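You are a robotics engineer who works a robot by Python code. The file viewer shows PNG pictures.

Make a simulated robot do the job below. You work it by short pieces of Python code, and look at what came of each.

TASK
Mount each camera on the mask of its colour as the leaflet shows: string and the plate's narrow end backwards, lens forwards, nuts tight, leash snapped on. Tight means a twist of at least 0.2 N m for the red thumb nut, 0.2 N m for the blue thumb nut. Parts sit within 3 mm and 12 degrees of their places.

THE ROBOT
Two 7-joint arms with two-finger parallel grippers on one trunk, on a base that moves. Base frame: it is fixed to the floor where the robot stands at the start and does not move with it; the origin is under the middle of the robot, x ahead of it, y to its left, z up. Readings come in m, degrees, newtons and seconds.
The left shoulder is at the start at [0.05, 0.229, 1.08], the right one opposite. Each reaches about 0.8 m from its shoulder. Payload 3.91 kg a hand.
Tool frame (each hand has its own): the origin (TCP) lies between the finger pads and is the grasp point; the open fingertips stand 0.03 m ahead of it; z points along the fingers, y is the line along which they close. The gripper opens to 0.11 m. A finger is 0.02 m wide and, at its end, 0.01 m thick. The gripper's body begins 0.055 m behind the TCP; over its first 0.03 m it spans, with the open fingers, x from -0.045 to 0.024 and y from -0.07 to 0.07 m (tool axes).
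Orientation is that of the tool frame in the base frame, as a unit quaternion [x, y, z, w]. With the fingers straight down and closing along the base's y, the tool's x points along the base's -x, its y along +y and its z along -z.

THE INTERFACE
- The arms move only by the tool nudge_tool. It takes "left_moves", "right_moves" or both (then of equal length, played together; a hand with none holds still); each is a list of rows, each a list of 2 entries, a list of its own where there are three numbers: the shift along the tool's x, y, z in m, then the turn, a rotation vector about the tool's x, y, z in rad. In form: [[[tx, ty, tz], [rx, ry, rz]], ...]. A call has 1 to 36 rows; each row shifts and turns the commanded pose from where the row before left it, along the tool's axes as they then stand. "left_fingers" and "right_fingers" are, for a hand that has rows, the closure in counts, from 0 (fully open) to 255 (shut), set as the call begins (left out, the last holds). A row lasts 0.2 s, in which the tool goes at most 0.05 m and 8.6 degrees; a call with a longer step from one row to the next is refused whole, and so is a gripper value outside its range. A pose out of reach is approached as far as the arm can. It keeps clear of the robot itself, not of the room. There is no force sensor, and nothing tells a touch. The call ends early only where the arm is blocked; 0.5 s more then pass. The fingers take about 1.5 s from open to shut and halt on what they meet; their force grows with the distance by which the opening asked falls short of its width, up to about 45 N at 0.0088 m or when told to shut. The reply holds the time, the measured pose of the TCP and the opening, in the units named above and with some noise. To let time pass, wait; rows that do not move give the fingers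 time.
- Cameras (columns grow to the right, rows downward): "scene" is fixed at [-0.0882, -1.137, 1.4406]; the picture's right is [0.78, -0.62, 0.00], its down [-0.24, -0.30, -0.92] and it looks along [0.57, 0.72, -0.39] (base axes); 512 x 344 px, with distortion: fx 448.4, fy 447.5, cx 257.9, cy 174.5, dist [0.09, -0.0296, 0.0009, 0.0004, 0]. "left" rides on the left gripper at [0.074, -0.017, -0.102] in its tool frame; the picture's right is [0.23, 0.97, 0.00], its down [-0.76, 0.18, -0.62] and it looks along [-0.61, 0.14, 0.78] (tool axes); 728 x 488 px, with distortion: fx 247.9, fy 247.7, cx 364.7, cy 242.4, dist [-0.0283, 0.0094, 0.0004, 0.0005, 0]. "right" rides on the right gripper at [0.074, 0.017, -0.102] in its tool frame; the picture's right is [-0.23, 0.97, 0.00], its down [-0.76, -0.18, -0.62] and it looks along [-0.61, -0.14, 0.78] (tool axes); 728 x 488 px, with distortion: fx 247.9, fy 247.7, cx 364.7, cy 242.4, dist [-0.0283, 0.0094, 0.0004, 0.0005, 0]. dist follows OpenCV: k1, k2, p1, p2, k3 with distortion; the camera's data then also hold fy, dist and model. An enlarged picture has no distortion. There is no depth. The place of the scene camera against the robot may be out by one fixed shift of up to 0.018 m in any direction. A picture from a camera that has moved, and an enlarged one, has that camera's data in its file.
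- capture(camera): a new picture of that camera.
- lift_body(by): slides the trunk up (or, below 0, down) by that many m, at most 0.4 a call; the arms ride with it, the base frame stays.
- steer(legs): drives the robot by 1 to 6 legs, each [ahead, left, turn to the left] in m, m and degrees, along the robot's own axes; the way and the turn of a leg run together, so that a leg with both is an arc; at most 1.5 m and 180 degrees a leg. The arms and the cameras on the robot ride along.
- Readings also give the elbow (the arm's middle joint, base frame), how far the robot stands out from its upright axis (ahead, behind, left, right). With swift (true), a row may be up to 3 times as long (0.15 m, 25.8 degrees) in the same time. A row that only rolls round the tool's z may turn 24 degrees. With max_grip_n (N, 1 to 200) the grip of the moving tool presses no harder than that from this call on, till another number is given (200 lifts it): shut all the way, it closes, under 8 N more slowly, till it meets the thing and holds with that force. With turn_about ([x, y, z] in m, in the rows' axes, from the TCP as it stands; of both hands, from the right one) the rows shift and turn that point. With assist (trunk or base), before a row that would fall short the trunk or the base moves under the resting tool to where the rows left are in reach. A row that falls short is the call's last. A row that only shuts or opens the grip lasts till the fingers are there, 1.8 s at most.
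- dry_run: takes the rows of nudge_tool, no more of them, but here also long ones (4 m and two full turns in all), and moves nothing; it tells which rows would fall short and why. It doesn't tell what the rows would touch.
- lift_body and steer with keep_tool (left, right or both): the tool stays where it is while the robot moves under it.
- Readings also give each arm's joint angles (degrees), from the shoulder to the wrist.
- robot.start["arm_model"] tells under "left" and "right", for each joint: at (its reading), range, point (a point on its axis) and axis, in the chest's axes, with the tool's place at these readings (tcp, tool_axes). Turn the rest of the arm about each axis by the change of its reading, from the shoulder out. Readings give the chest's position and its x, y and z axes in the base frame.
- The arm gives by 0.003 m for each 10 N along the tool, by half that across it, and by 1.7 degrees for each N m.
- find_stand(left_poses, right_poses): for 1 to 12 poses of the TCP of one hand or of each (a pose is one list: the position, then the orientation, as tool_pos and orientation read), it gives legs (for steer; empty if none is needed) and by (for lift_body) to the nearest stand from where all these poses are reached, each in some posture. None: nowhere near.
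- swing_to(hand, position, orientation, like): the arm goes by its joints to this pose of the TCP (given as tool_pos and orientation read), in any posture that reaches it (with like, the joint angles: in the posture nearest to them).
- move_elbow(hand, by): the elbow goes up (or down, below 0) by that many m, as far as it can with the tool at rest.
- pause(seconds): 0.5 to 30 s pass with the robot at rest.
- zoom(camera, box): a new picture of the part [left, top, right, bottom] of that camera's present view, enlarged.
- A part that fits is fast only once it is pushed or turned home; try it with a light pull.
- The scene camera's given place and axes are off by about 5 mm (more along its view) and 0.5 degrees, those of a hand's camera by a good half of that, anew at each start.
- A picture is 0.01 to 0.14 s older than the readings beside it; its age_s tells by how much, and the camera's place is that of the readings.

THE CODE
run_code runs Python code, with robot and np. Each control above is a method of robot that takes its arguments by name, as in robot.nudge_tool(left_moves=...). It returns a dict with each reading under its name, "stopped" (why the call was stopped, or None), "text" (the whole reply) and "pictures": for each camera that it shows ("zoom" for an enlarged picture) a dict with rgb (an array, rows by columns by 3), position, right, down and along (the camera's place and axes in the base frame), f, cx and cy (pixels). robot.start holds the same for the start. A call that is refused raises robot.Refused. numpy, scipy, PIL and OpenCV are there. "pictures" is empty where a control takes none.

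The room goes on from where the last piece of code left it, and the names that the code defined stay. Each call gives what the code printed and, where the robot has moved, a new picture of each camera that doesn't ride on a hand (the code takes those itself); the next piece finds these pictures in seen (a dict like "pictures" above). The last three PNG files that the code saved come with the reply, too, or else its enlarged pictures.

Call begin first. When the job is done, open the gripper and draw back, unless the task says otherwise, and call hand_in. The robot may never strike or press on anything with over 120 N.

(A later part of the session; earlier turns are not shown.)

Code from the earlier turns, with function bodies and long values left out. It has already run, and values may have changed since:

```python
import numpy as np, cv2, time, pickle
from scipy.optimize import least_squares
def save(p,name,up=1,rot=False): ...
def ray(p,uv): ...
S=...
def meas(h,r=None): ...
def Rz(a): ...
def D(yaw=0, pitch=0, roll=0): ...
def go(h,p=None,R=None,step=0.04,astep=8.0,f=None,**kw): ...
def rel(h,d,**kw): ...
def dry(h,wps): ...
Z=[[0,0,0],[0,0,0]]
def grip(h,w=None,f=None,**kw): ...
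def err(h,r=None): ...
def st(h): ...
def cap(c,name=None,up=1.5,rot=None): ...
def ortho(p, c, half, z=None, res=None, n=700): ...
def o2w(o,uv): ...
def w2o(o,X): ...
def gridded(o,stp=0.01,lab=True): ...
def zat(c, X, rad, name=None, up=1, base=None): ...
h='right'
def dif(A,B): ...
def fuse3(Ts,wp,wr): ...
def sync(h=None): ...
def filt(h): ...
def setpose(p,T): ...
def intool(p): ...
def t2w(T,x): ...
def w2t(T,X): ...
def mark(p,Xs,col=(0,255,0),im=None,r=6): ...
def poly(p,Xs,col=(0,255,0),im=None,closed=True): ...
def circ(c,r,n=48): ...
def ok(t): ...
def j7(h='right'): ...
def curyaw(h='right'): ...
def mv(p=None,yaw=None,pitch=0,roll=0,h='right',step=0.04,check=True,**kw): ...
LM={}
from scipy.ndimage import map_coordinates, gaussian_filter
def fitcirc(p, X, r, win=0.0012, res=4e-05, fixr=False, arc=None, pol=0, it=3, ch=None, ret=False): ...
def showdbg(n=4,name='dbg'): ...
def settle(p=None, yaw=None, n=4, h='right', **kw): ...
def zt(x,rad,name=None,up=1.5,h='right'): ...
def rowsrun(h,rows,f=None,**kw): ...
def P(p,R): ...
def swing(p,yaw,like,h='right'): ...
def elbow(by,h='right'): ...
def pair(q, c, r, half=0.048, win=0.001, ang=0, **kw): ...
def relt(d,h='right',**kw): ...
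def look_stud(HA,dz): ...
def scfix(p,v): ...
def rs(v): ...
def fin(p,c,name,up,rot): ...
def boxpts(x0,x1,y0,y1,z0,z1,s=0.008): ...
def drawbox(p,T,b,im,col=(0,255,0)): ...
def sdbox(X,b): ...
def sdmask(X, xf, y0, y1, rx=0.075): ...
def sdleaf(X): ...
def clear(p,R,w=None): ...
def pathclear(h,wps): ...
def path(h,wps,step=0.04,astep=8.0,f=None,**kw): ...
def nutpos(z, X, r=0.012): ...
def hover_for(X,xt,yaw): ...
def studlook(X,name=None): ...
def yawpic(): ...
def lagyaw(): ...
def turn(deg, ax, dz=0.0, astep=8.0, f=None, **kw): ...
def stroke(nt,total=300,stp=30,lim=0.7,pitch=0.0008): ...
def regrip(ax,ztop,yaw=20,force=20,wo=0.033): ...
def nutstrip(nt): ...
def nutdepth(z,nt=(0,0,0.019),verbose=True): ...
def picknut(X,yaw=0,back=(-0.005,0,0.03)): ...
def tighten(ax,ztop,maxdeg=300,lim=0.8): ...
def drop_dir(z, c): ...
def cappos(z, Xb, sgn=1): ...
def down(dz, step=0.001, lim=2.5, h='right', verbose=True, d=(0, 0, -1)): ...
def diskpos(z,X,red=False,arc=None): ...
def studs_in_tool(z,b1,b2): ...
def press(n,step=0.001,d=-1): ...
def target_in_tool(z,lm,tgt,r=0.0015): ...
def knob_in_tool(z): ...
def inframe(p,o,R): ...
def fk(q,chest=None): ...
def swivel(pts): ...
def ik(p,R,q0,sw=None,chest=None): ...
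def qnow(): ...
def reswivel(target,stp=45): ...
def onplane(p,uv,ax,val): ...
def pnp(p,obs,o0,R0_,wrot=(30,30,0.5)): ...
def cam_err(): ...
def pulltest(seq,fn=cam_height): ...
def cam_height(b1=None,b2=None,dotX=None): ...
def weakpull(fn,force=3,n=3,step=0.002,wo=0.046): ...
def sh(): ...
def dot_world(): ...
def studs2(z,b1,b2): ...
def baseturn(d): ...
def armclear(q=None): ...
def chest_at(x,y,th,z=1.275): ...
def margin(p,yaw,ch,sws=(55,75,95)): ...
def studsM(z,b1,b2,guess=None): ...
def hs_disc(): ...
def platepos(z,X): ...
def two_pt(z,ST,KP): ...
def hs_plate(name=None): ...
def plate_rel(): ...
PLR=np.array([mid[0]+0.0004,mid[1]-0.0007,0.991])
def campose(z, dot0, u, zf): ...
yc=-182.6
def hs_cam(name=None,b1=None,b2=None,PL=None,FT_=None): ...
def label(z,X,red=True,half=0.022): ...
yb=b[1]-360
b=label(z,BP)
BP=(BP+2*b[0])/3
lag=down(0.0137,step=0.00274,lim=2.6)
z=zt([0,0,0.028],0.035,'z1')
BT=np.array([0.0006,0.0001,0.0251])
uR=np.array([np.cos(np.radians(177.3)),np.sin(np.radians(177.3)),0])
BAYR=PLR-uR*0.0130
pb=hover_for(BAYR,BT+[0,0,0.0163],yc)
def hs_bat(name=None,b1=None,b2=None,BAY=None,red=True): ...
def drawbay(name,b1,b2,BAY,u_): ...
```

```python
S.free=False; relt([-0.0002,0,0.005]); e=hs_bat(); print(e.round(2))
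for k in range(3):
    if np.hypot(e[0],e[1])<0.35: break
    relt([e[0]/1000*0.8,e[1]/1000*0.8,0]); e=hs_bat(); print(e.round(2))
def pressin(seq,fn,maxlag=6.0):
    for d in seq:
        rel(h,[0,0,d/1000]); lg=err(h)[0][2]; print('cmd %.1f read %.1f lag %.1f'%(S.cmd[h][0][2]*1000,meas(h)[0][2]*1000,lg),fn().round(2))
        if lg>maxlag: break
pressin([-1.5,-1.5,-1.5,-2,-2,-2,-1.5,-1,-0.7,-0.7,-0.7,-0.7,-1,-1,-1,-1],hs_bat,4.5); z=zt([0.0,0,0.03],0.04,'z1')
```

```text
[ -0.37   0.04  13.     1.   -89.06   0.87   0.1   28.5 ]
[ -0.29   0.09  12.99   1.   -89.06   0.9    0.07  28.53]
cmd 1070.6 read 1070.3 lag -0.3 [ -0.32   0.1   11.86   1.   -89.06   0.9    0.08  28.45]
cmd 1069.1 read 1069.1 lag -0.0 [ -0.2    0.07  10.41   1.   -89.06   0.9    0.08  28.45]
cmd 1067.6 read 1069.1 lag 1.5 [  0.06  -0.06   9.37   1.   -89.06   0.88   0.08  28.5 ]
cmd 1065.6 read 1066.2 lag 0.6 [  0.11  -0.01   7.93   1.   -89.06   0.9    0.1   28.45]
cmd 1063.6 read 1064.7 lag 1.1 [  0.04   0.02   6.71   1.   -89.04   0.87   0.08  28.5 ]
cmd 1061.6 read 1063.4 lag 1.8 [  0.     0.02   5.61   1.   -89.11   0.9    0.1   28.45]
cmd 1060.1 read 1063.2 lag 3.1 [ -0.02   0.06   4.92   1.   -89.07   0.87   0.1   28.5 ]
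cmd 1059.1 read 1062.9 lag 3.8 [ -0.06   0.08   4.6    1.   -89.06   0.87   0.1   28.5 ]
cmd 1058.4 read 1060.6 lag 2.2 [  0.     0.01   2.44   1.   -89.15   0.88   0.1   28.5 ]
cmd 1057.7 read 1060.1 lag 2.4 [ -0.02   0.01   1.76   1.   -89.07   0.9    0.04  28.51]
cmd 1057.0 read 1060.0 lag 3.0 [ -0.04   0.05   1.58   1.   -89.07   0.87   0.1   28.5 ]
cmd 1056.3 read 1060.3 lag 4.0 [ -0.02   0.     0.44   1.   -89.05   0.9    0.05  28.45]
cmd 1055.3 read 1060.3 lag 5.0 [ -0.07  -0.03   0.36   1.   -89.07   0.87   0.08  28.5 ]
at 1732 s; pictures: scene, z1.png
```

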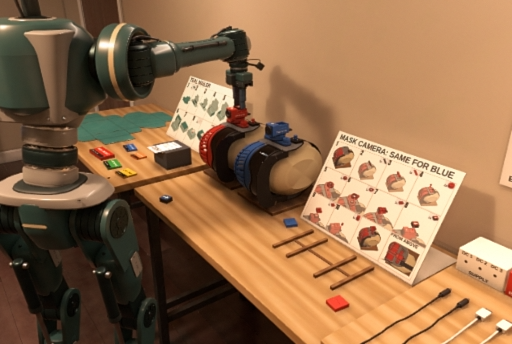

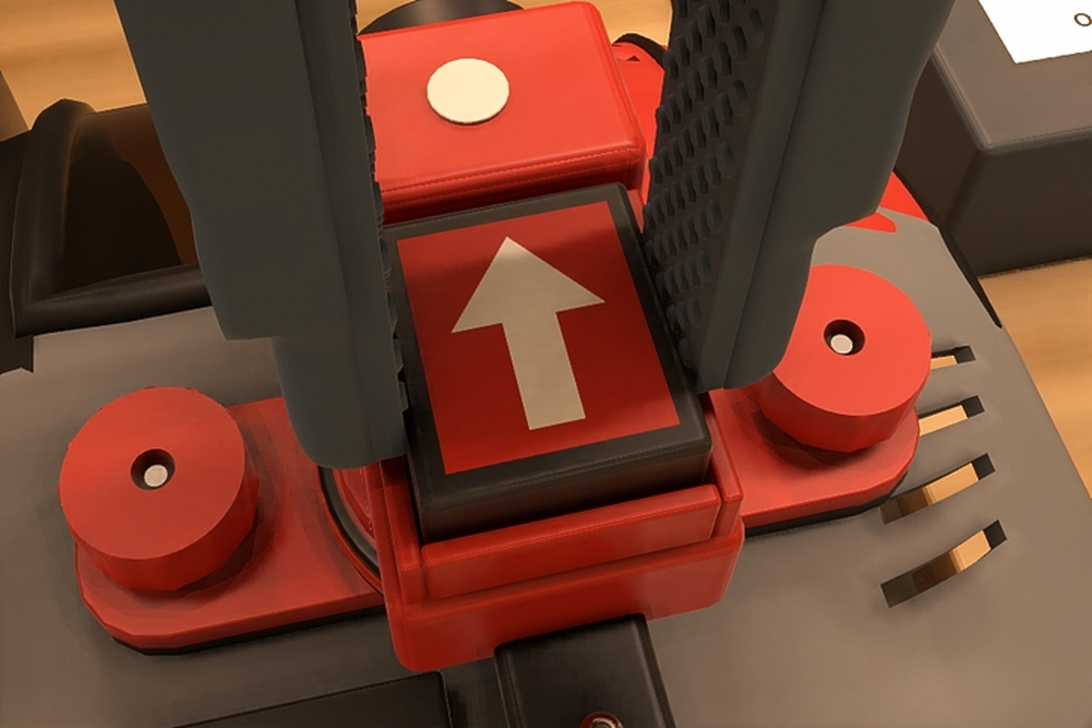

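```python
pulltest([-1,-1,3,2,1,0.7,0.7],hs_bat); z=zt([0.0,0,0.03],0.04,'z1',1); s=zat('scene',[0.88,0.17,1.03],0.04,'z2',2)
```

```text
cmd 1054.3 read 1060.2 lag 5.9 [ -0.05  -0.03   0.33   1.   -89.06   0.9    0.08  28.45]
cmd 1053.3 read 1060.2 lag 6.9 [ -0.06  -0.     0.31   1.   -89.06   0.87   0.1   28.5 ]
cmd 1056.3 read 1060.2 lag 3.9 [ -0.03  -0.04   0.29   1.   -89.07   0.9    0.08  28.45]
cmd 1058.3 read 1060.2 lag 1.9 [  0.06  -0.1    0.28   1.   -89.15   0.87   0.08  28.5 ]
cmd 1059.3 read 1060.2 lag 0.9 [  0.08  -0.11   0.34   1.   -89.15   0.87   0.1   28.5 ]
cmd 1060.0 read 1060.3 lag 0.3 [  0.07  -0.11   0.48   1.   -89.07   0.87   0.1   28.5 ]
cmd 1060.7 read 1060.4 lag -0.3 [  0.14  -0.13   0.54   1.   -89.08   0.9    0.07  28.53]
at 1735 s; pictures: scene, z1.png, z2.png
```

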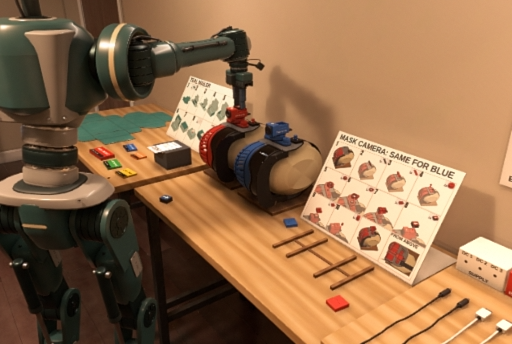

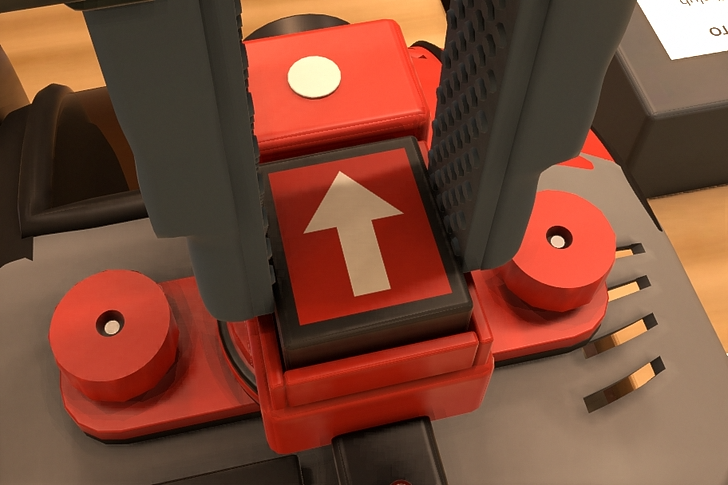

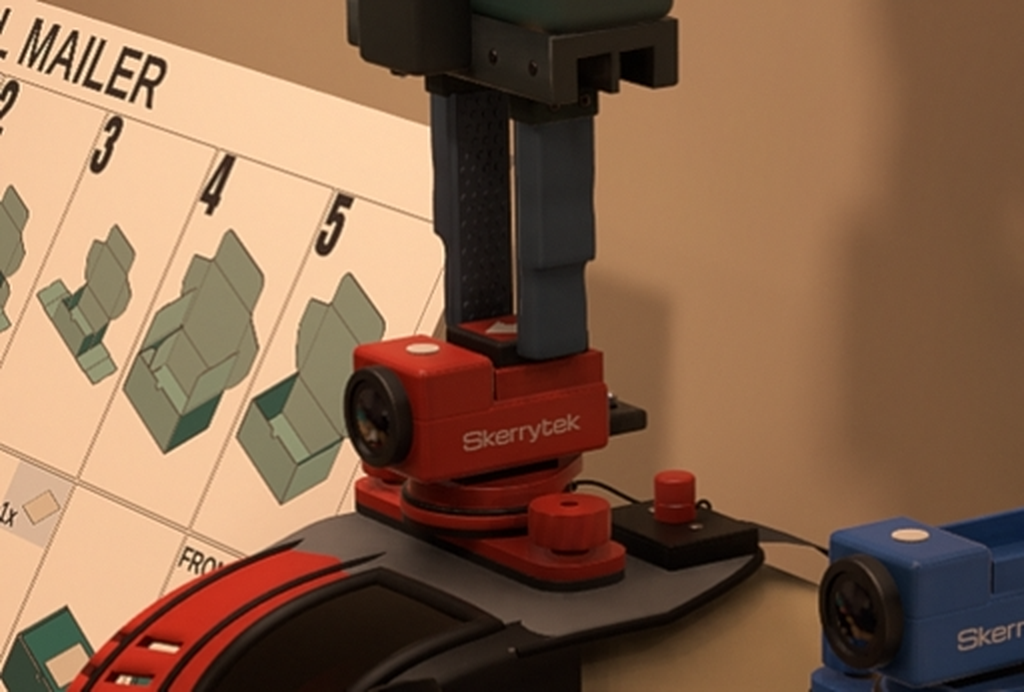

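```python
rel(h,[0,0,-0.001]); grip(h,0.04,max_grip_n=20); rel(h,[0,0,0.012],step=0.006); S.free=True; S.n[h]=2
def bat_rel(name=None,b1=None,b2=None,red=True):
    b1=LM['r1'] if b1 is None else b1; b2=LM['r2'] if b2 is None else b2
    z=zt([0.0,0,0.045],0.055,name); M,qq,an=studsM(z,b1,b2); q=intool(z)
    g=M+[0.0135,0,-0.045]; L=label(q,g,red); d=fitcirc(q,M+[-0.0215,0,-0.043],0.005,win=0.0015,pol=-1,ch=[0,1,1] if red else [1,1,0]); d=fitcirc(q,d[0],0.005,win=0.0004,pol=-1,ch=[0,1,1] if red else [1,1,0])
    return np.array([M[2]*1000,qq,*((L[0]-M)[:2]*1000),L[2],*((d[0]-M)[:2]*1000),d[1]*1000])
grip(h,0.042); p0=S.cmd[h][0].copy(); print(bat_rel('z1').round(2))
grip(h,0.0,max_grip_n=10); go(h,[BAYR[0],BAYR[1],1.068],None); lag=down(0.011,step=0.001,lim=5.5)
go(h,p0,None,step=0.004); S.free=True; grip(h,0.042,max_grip_n=20); print(bat_rel('z2').round(2))
```

```text
[ 83.38   1.    13.5   -0.    43.95 -21.71   0.47   4.99]
z:lag 1067.1:1.1* 1066.1:0.4 1065.1:1.4* 1064.1:-0.9 1063.1:0.2* 1062.1:1.1* 1061.1:2.1* 1060.1:3.0* 1059.1:4.0* 1058.1:5.0* 1057.1:6.0* | err [-0.7 -0.2  6. ] [-0.   -0.04  0.01]
[ 82.45   1.    13.5   -0.    43.95 -21.72   0.44   4.99]
at 1748 s; pictures: scene, z1.png, z2.png
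```

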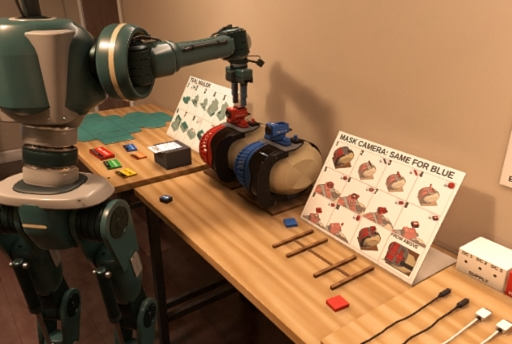

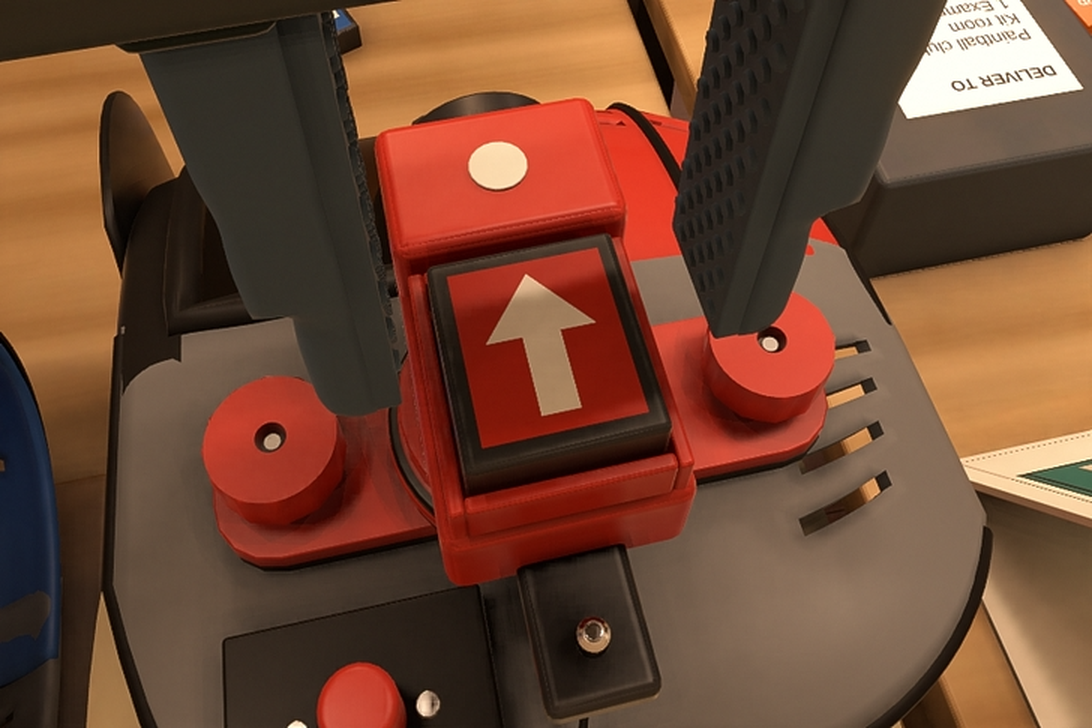

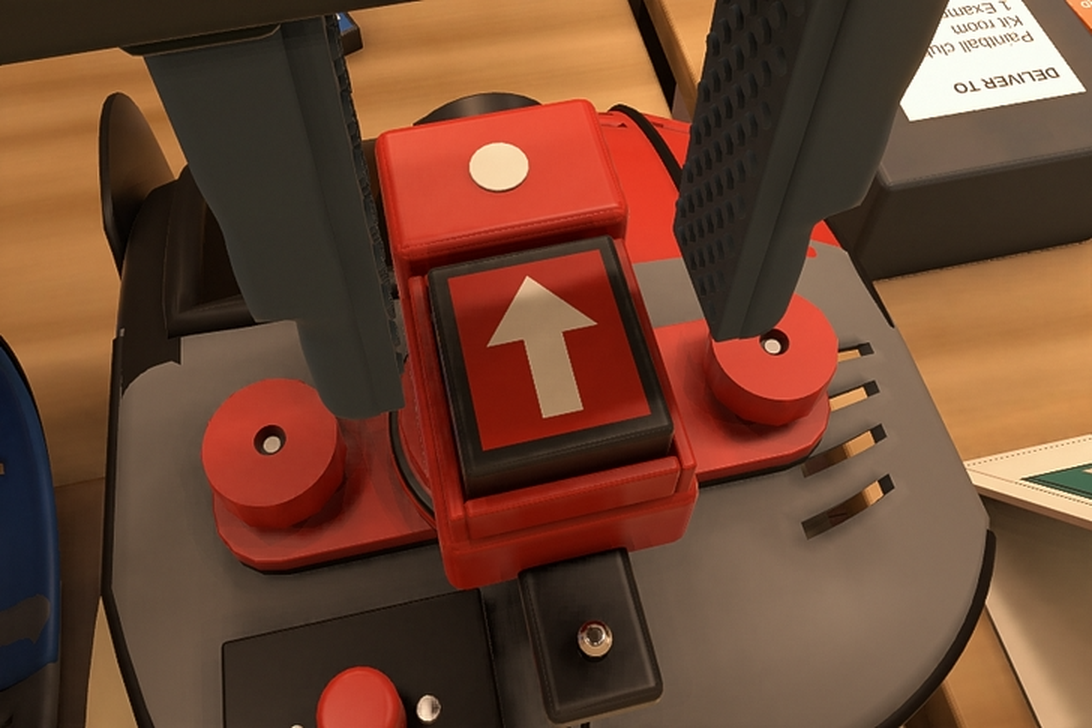

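```python
def blob(q,X,half,ch=1):
    o=ortho(q,X,half,res=0.00005); g=cv2.GaussianBlur(o['rgb'][...,ch].astype(np.float32),(0,0),1.5); t=(np.percentile(g,95)+np.percentile(g,30))/2*0.85
    n,lab,stt,cen=cv2.connectedComponentsWithStats((g>t).astype(np.uint8)); k=1+np.argmax(stt[1:,4]); return o2w(o,cen[k]),stt[k,4]*0.0025
def bat_rel(name=None,b1=None,b2=None,red=True):
    b1=LM['r1'] if b1 is None else b1; b2=LM['r2'] if b2 is None else b2
    z=zt([0.0,0,0.04],0.055,name); M,qq,an=studsM(z,b1,b2); q=intool(z)
    c,A=blob(q,M+[0.0135,0,-0.0445],0.0125,1 if red else 0); d=fitcirc(q,M+[-0.0215,0,-0.043],0.005,win=0.0015,pol=-1,ch=[0,1,1] if red else [1,1,0]); d=fitcirc(q,d[0],0.005,win=0.0004,pol=-1,ch=[0,1,1] if red else [1,1,0])
    return np.array([M[2]*1000,qq,*((c-M)[:2]*1000),A,*((d[0]-M)[:2]*1000),d[1]*1000])
grip(h,0.038); go(h,[pb[0],pb[1],1.066],None); S.free=False; go(h,[pb[0],pb[1],1.0595],None,step=0.003)
weakpull(bat_rel,force=1.5,n=3); z=zt([0.0,0,0.04],0.04,'z1',1)
```

```text
before [ 70.08   1.    12.52   0.63 166.98 -21.76   0.39   5.01]
0.0297
cmd 1061.5 lag -2.2 w 0.0296 [ 70.1    1.    12.4    0.64 167.   -21.79   0.47   5.  ]
cmd 1063.5 lag -1.0 w 0.0302 [ 73.     1.    12.2    0.49 169.81 -21.89   0.42   5.  ]
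cmd 1065.5 lag 0.6 w 0.0161 [ 76.71   1.    12.48   0.39 163.1  -21.78   0.61   5.04]
at 1755 s; pictures: scene, z1.png
```

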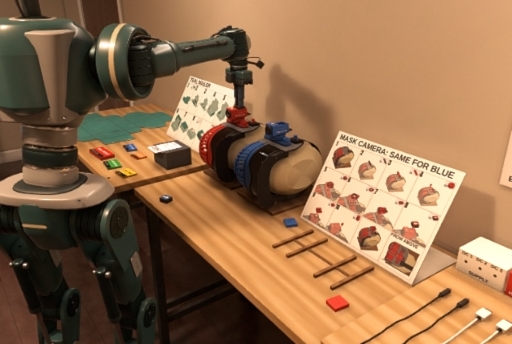

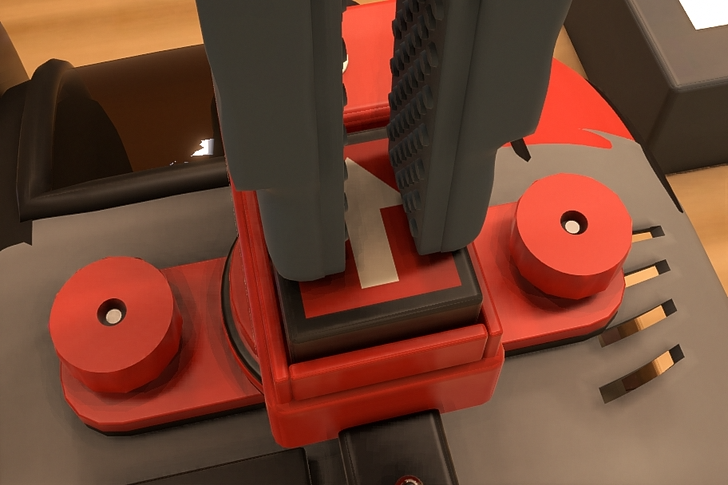

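```python
grip(h,0.0,max_grip_n=10); lag=down(0.008,step=0.001,lim=4.5); rel(h,[0,0,0.02],step=0.005); S.free=True; S.n[h]=2; grip(h,0.05,max_grip_n=20); print(bat_rel().round(2))
S.extra['redcam']=(0.82,0.93,0.145,0.20,0.98,1.045)
mv([0.82,0.15,1.12],yc); mv([0.70,-0.05,1.11],-100); baseturn(-14); print(swivel(fk(qnow())[2]))
mv([0.68,-0.33,0.98],-10); mv([0.70,-0.36,0.90],-10); st(h); print(armclear(),swivel(fk(qnow())[2]))
r=cap(h,'r')
```

```text
z:lag 1064.5:0.5 1063.5:1.2* 1062.5:1.9* 1061.5:2.8* 1060.5:3.6* 1059.5:4.6* | err [-0.7 -0.   4.6] [ 0.11 -0.06  0.01]
[ 90.75   1.    12.41   0.78 167.33 -21.73   0.54   4.99]
steer None [0.1937, 0.0591, 25.9]
right p [ 0.6557 -0.168   1.111 ] yaw -114.3 w 0.0502 err mm [0. 0. 0.] deg [0. 0. 0.] q [106.0, 94.9, -99.3, 124.9, -87.3, 96.5, -9.3]
94.41180236122179
right p [ 0.6995 -0.3595  0.9008] yaw -10.1 w 0.0502 err mm [-0.33  0.33  0.53] deg [ 0.08  0.07 -0.07] q [90.4, 97.4, -124.9, 88.5, -88.9, 55.5, -153.1]
0.173 63.487763819719746
at 1772 s; pictures: scene, r.png
```

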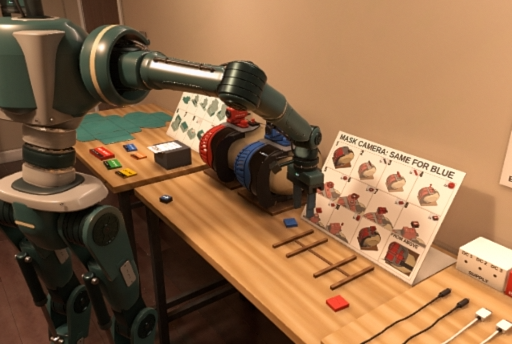

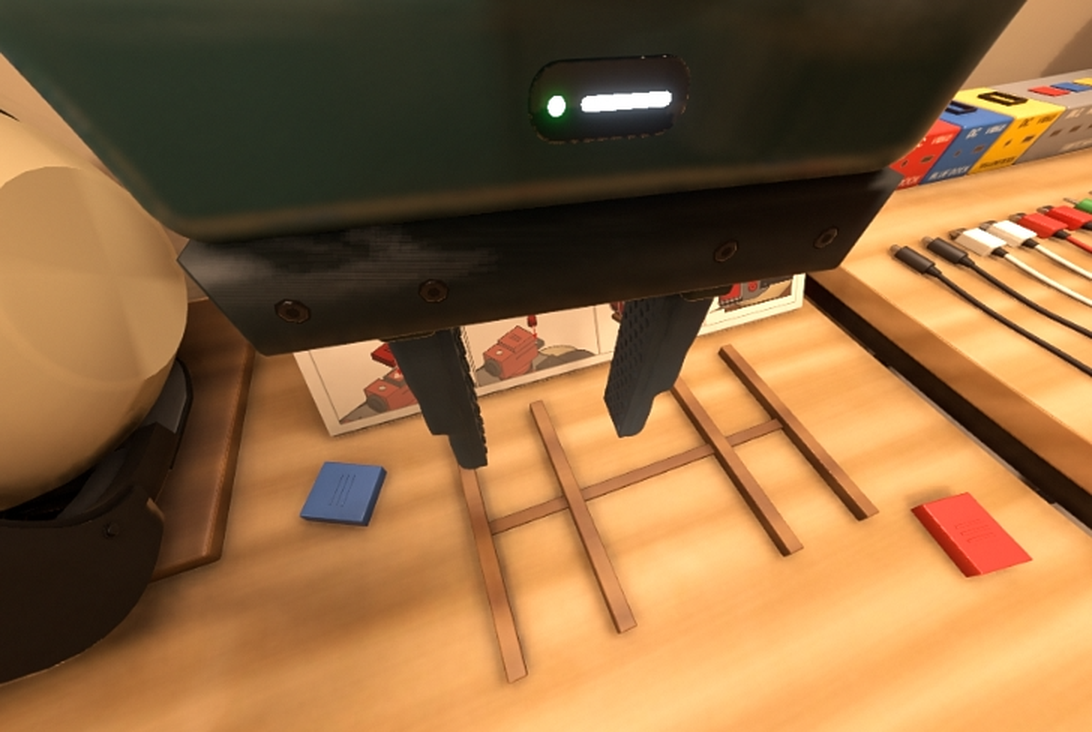

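```python
grip(h,0.1); mv([0.70,-0.36,0.90],-20,pitch=25); st(h)
r=cap(h,'r')
```

```text
right p [ 0.6992 -0.3597  0.9005] yaw -19.9 w 0.0998 err mm [-0.8  0.3  0.5] deg [0.08 0.13 0.08] q [86.5, 105.8, -127.0, 104.9, -132.1, 38.1, -108.8]
at 1774 s; pictures: scene, r.png
```

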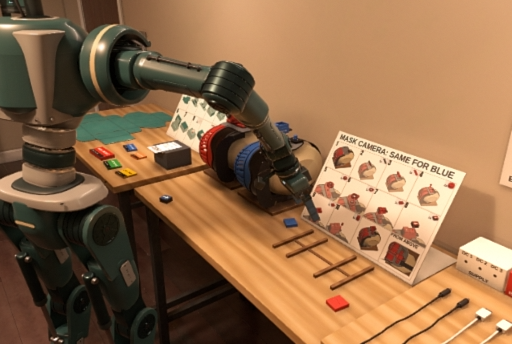

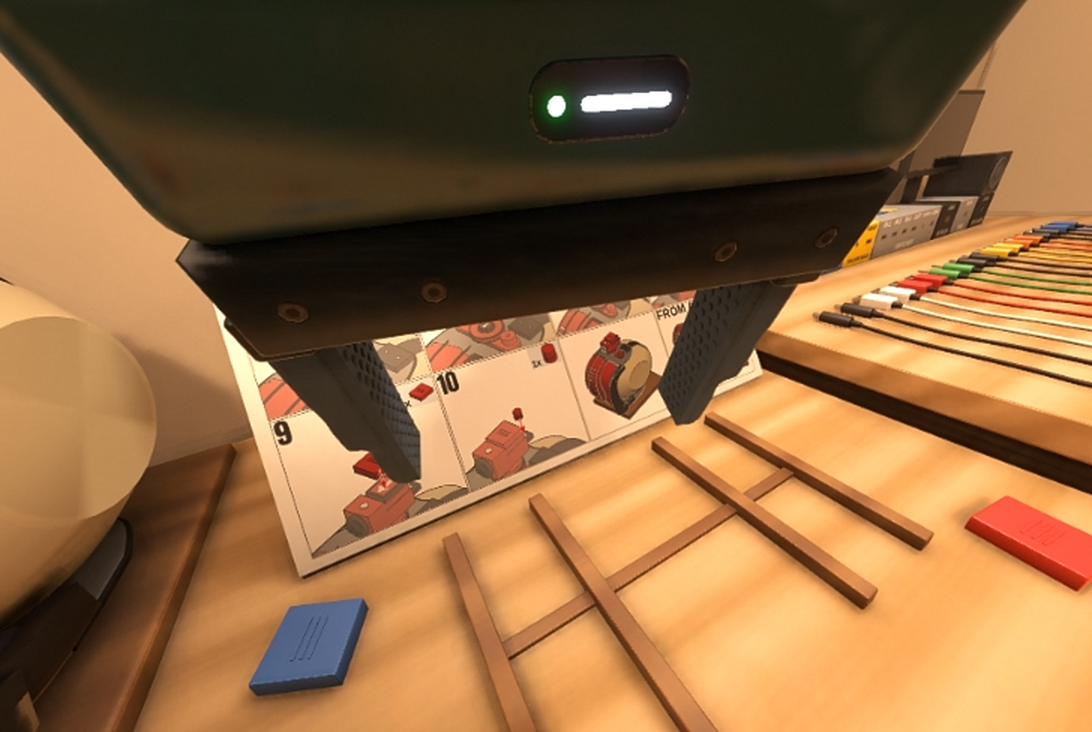

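```python
def onleaf(p,uv):
    a=np.array([0.8084,-0.2409,0.76]);b=np.array([0.7759,-0.6616,0.76]);c=np.array([0.919,-0.6615,1.0247]); n=np.cross(b-a,c-a); o,d=ray(p,uv); return o+d*((a-o)@n)/(d@n)
P9=onleaf(r,(385,490)); P10=onleaf(r,(503,445)); print(P9,P10)
mv([0.72,-0.32,0.885],-10,pitch=25)
a=zat(h,P9,0.04,'z1',1.5); b=zat(h,P10,0.035,'z2',1.5); c=zat(h,[0.755,-0.23,0.77],0.04,'z3',1.2)
```

```text
[ 0.8206 -0.2962  0.7906] [ 0.8141 -0.3798  0.7905]
at 1775 s; pictures: scene, z1.png, z2.png, z3.png
```

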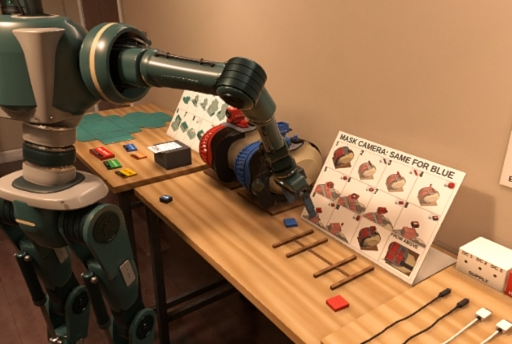

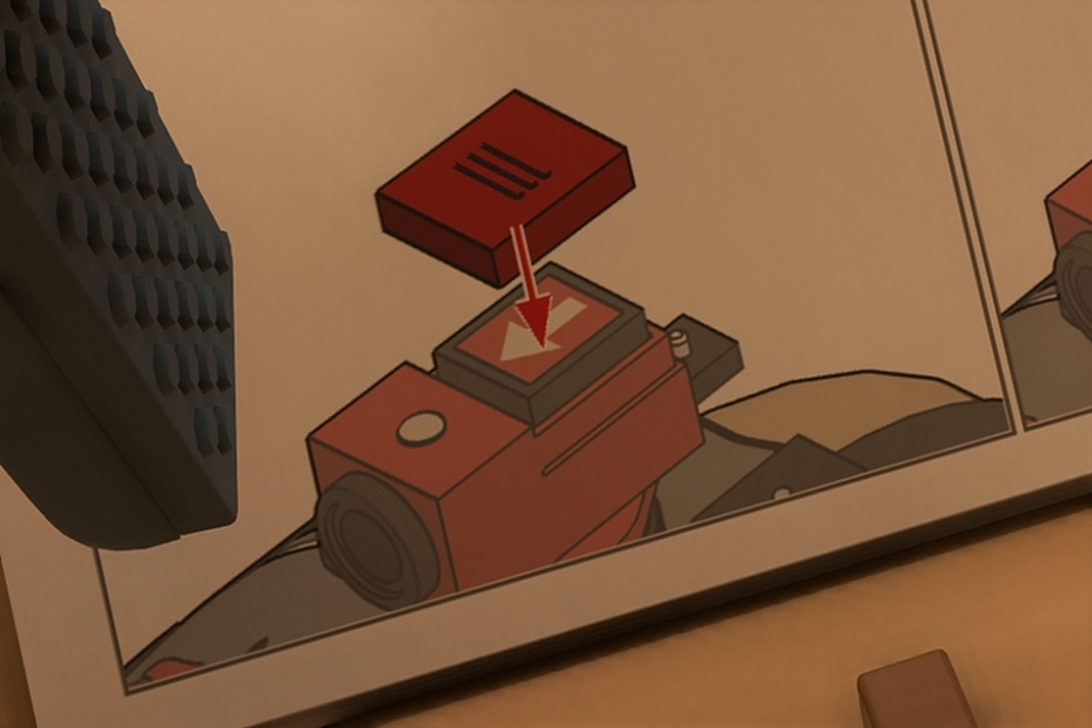

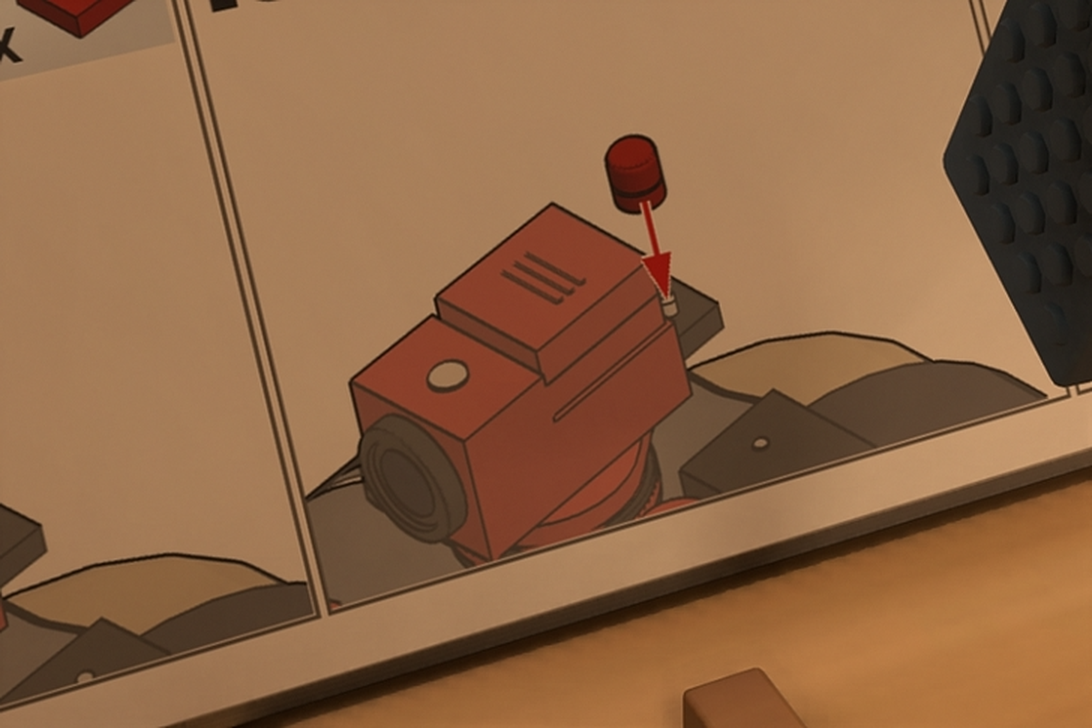

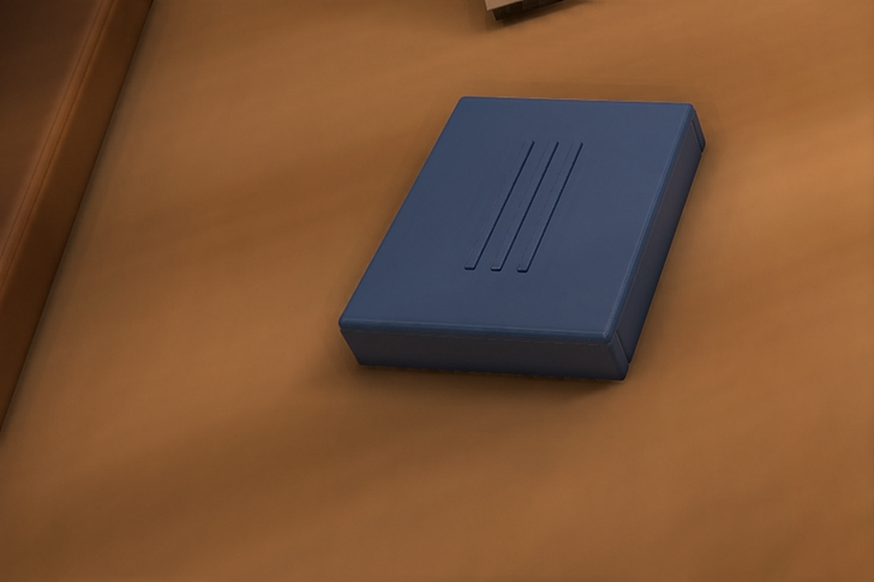

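```python
r=cap(h,None); zc=zat(h,[0.755,-0.23,0.77],0.04); S.zbc=zc
mv([0.68,-0.36,0.92],-20); grip(h,0.052); print(dry(h,[(np.array([0.585,-0.585,0.90]),D(-90)),(np.array([0.585,-0.585,0.795]),D(-90))]))
mv([0.60,-0.55,0.90],-90); st(h); print(armclear(),swivel(fk(qnow())[2]))
z=zat(h,[0.585,-0.585,0.77],0.05,'z1',1.2); o=ortho(z,[0.585,-0.585,0.768],0.04,n=800); save(gridded(o),'o.png')
o=ortho(zc,[0.755,-0.23,0.768],0.04,n=800); save(gridded(o),'o2.png')
```

```text
every row is in reach
right p [ 0.5991 -0.5504  0.8992] yaw -90.0 w 0.0521 err mm [-0.77 -0.34 -0.69] deg [-0.21 -0.07 -0.  ] q [83.3, 110.3, -127.0, 67.7, -68.0, 51.7, -115.0]
0.27 50.70215760549631
at 1781 s; pictures: scene, z1.png, o.png, o2.png
```

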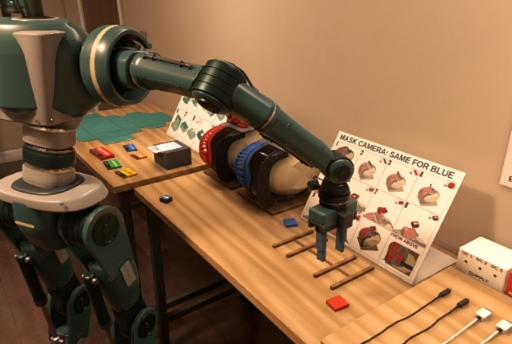

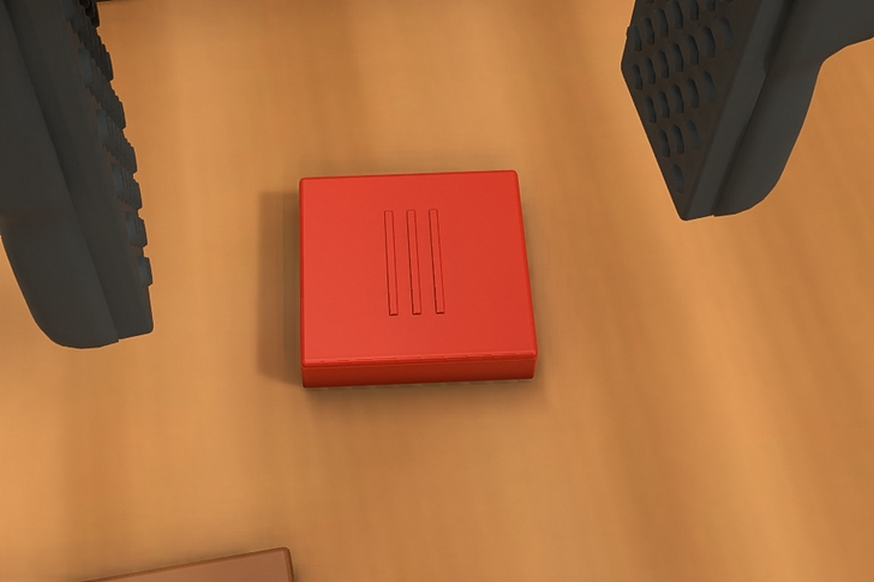

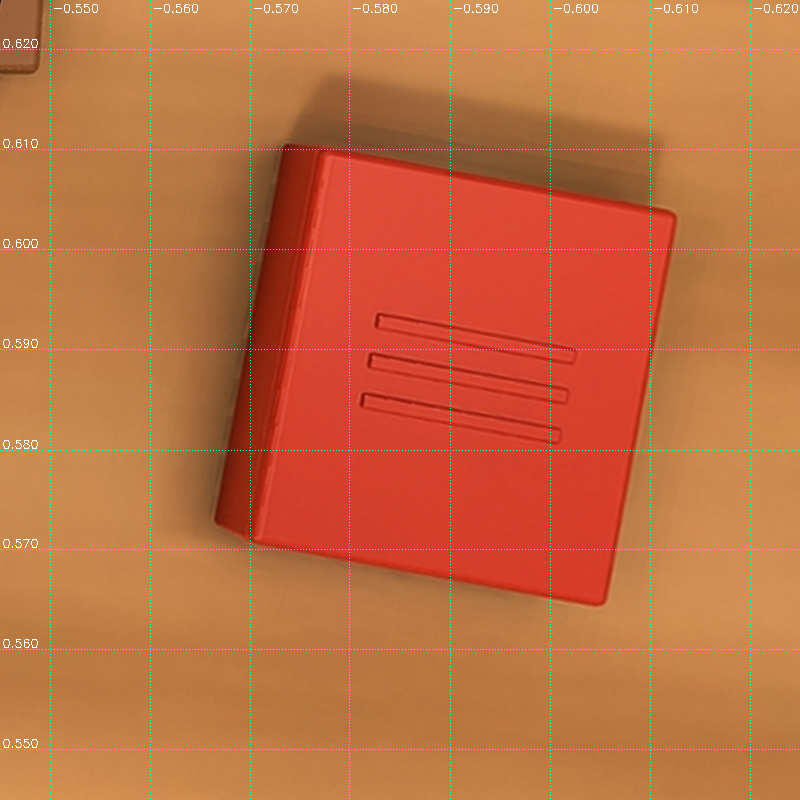

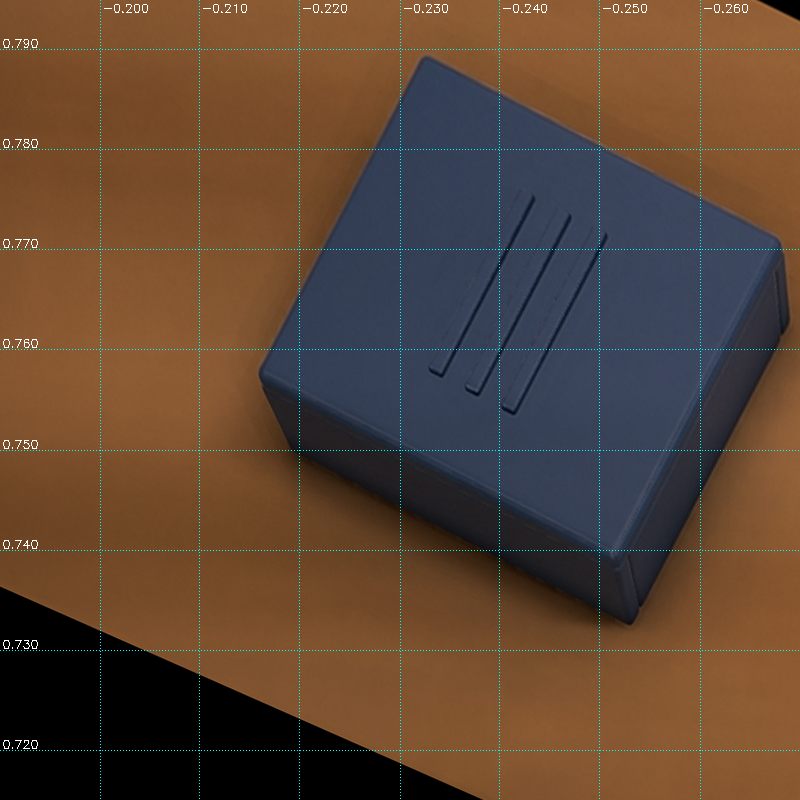

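```python
def fitrect(p,X,ang,a,b,win=0.0015,res=0.00005,sides=(0,1,2,3),frac=0.8,fix=False):
    o=ortho(p,X,np.hypot(a,b)+2*win+0.002,res=res); im=gaussian_filter(o['rgb'].astype(float),(1.5,1.5,0)); v=np.array([X[0],X[1],np.radians(ang),1.0])
    for it in range(3):
        w=win/(1+it); t=np.arange(-w,w,res/2); E=[]; K=[]
        for k in sides:
            th=v[2]+k*np.pi/2; n=np.array([np.cos(th),np.sin(th)]); m=np.array([-n[1],n[0]]); d,l=((a,b) if k%2==0 else (b,a)); s=np.linspace(-l*frac,l*frac,40)*v[3]
            Pp=v[:2]+m*s[:,None,None]+n*(d*v[3]+t)[None,:,None]
            U=(o['c'][1]-Pp[...,1])/res+(o['W']-1)/2; V=(o['c'][0]-Pp[...,0])/res+(o['H']-1)/2
            G=np.stack([np.gradient(map_coordinates(im[...,j],[V,U],order=1,mode='nearest'),axis=1) for j in range(3)],-1); j=np.linalg.norm(G,axis=-1).argmax(1)
            E.append(Pp[np.arange(40),j]); K+= [k]*40
        E=np.vstack(E); K=np.array(K)
        def fn(x):
            th=x[2]+K*np.pi/2; return np.r_[(((E-x[:2])*np.stack([np.cos(th),np.sin(th)],1)).sum(1)-np.where(K%2==0,a,b)*x[3])*1000,(x[3]-1)*(1e4 if fix else 0)]
        s=least_squares(fn,v,loss='cauchy',f_scale=0.1,x_scale=[1e-3,1e-3,0.05,0.05]); v=s.x
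    d=o['rgb'].copy(); c=np.array([v[0],v[1],X[2]]); Rr=Rz(np.degrees(v[2])); Pq=np.array([w2o(o,c+Rr@[i*a*v[3],j*b*v[3],0]) for i,j in ((1,1),(1,-1),(-1,-1),(-1,1))])
    cv2.polylines(d,[np.round(Pq*16).astype(np.int32)],True,(0,255,0),1,cv2.LINE_AA,4); S.dbg.append(cv2.resize(d,(500,500),interpolation=cv2.INTER_AREA))
    return c,np.degrees(v[2]),v[3],np.mean(np.abs(s.fun[:-1])<0.2)
mv([0.5875,-0.5918,0.86],-190.3); settle([0.5875,-0.5918,0.822],-190.3,n=2); st(h)
z=zat(h,[0.5875,-0.5918,0.768],0.04,'z1',1.2); b=fitrect(z,np.array([0.5875,-0.5918,0.768]),-10.3,0.0198,0.018); print(b); showdbg(1)
z0=S.pics['z1']
```

```text
right p [ 0.5865 -0.5915  0.8222] yaw 169.7 w 0.0521 err mm [-1.   0.3  0.2] deg [-0.1   0.12 -0.03] q [36.4, 79.9, -139.6, 38.0, 17.8, 45.1, -58.6]
(array([ 0.588 , -0.5922,  0.768 ]), np.float64(-10.380618803125056), np.float64(1.0214301133001107), np.float64(0.64375))
at 1786 s; pictures: scene, z1.png, dbg.png
```

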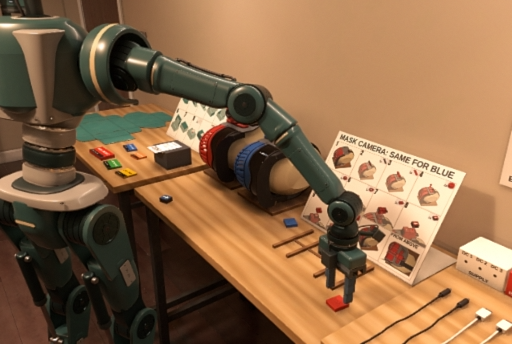

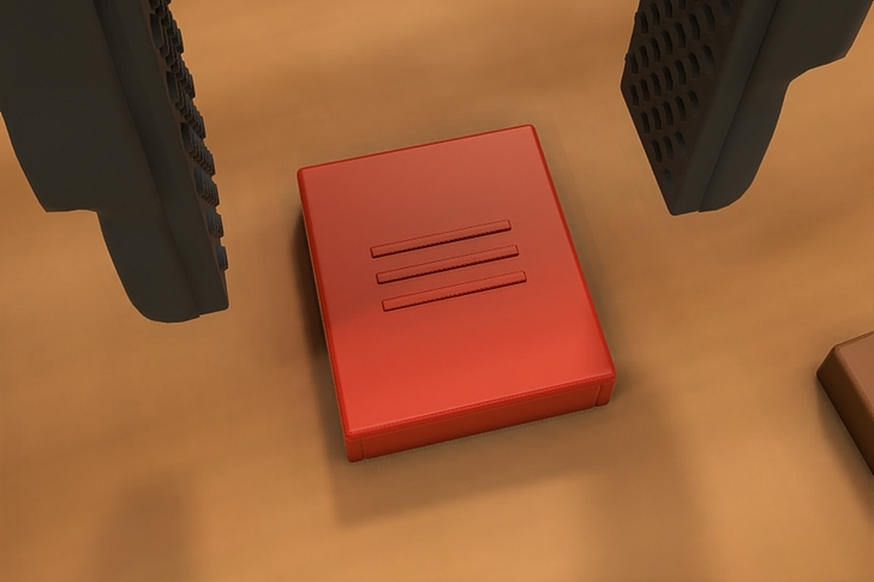

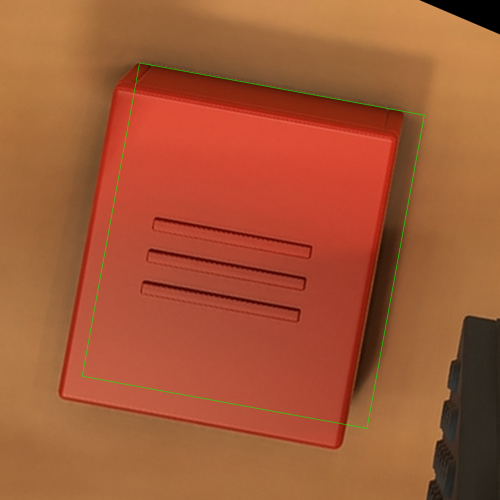

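```python
b=fitrect(z,np.array([0.5851,-0.5889,0.768]),-10.3,0.0198,0.018,win=0.001); print(b)
settle([b[0][0],b[0][1],0.812],-190.3,n=2); st(h)
z=zat(h,b[0],0.04,'z1',1.2); b=fitrect(z,b[0],-10.3,0.0198,0.018,win=0.001); print(b); showdbg(2)
s=zat('scene',b[0],0.04,'z2',1.5); Rr=Rz(b[1]); save(poly(s,[b[0]+Rr@[i*0.0198,j*0.018,0] for i,j in ((1,1),(1,-1),(-1,-1),(-1,1))]),'z2.png')
```

```text
(array([ 0.5849, -0.5893,  0.768 ]), np.float64(-10.441202964302034), np.float64(1.0071717163983833), np.float64(0.80625))
right p [ 0.585  -0.5894  0.8124] yaw 169.7 w 0.0521 err mm [ 0.06 -0.06  0.3 ] deg [ 0.24 -0.19 -0.02] q [29.6, 79.5, -131.3, 37.3, 16.6, 44.7, -58.6]
(array([ 0.5858, -0.5901,  0.768 ]), np.float64(-10.507125420483204), np.float64(0.997794301869439), np.float64(0.95))
at 1788 s; pictures: scene, z1.png, dbg.png, z2.png
```

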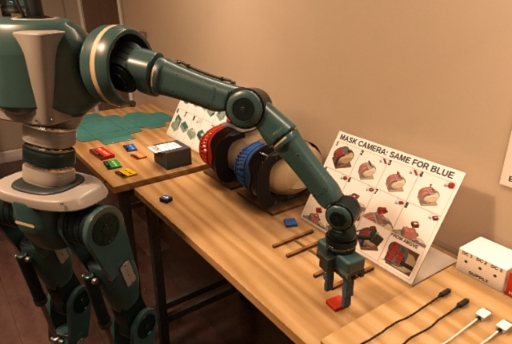

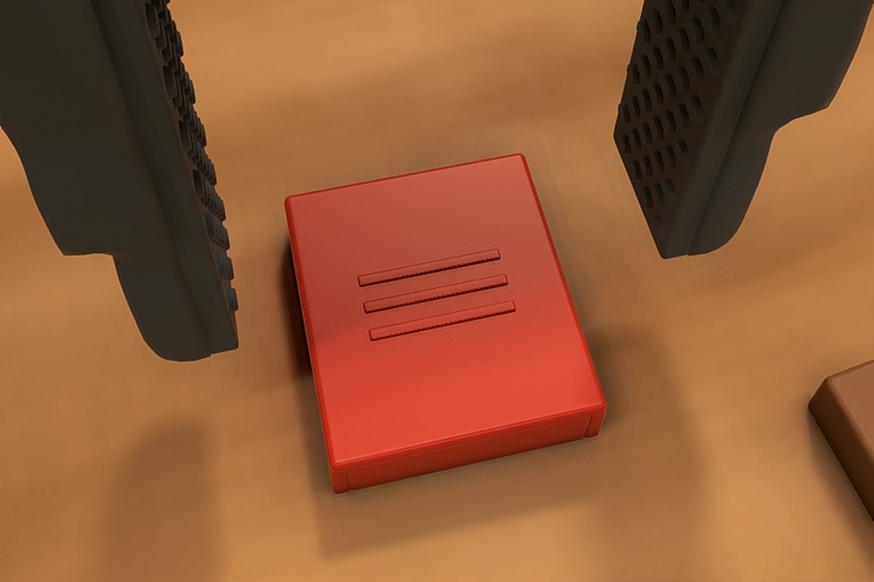

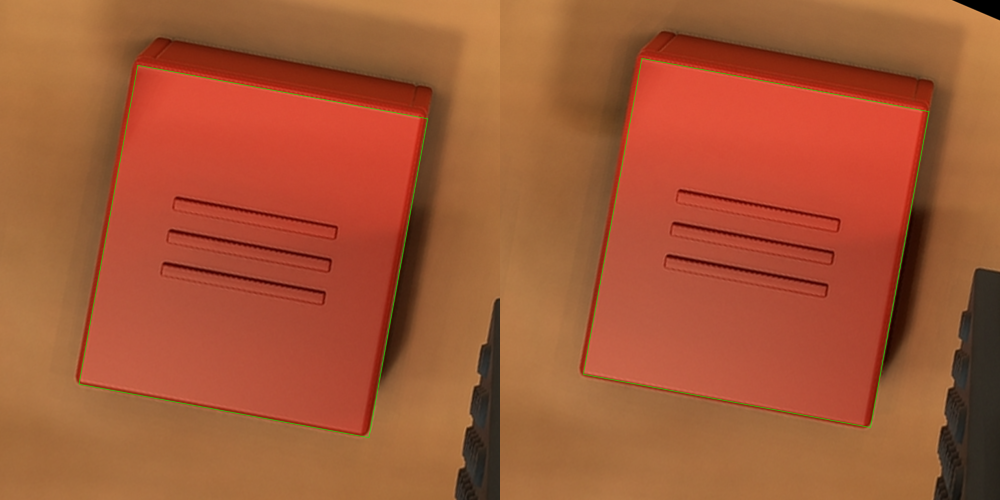

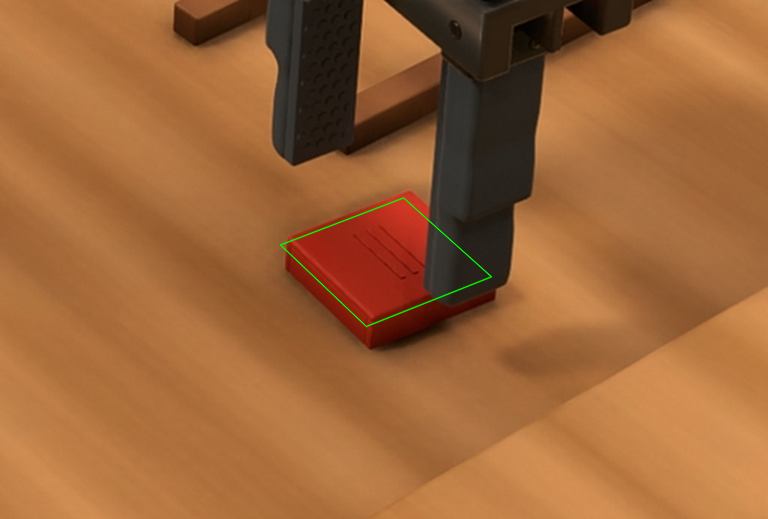

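```python
mv([0.586,-0.5898,0.806],-190.5); lag=down(0.014,step=0.0028,lim=2.6); assert lag<2.6
print(grip(h,0.0,max_grip_n=25)); rowsrun(h,[Z,Z]); st(h)
rel(h,[0,0,0.012],step=0.004); S.free=True; S.n[h]=2; rel(h,[0,0,0.05],step=0.015); rowsrun(h,[Z])
z=zt([0,0,0.026],0.035,'z1',1.5); q=intool(z); b=fitrect(q,np.array([0,0,0.0232]),0,0.0196,0.0178,win=0.0012); print(b); showdbg(1)
```

```text
z:lag 803.4:1.4 800.6:-0.6 797.8:0.5 795.0:0.3 792.2:-0.9 | err [-0.3  0.3 -0.9] [ 0.26 -0.21  0.14]
0.0357
right p [ 0.586  -0.5894  0.7915] yaw 169.7 w 0.0357 err mm [-0.08  0.48 -0.72] deg [-0.05  0.17  0.14] q [21.4, 73.4, -129.8, 28.7, 23.1, 47.6, -58.7]
(array([ 0.0004, -0.0004,  0.0232]), np.float64(0.008392378178106709), np.float64(1.0109336684887635), np.float64(0.7375))
at 1797 s; pictures: scene, z1.png, dbg.png
```

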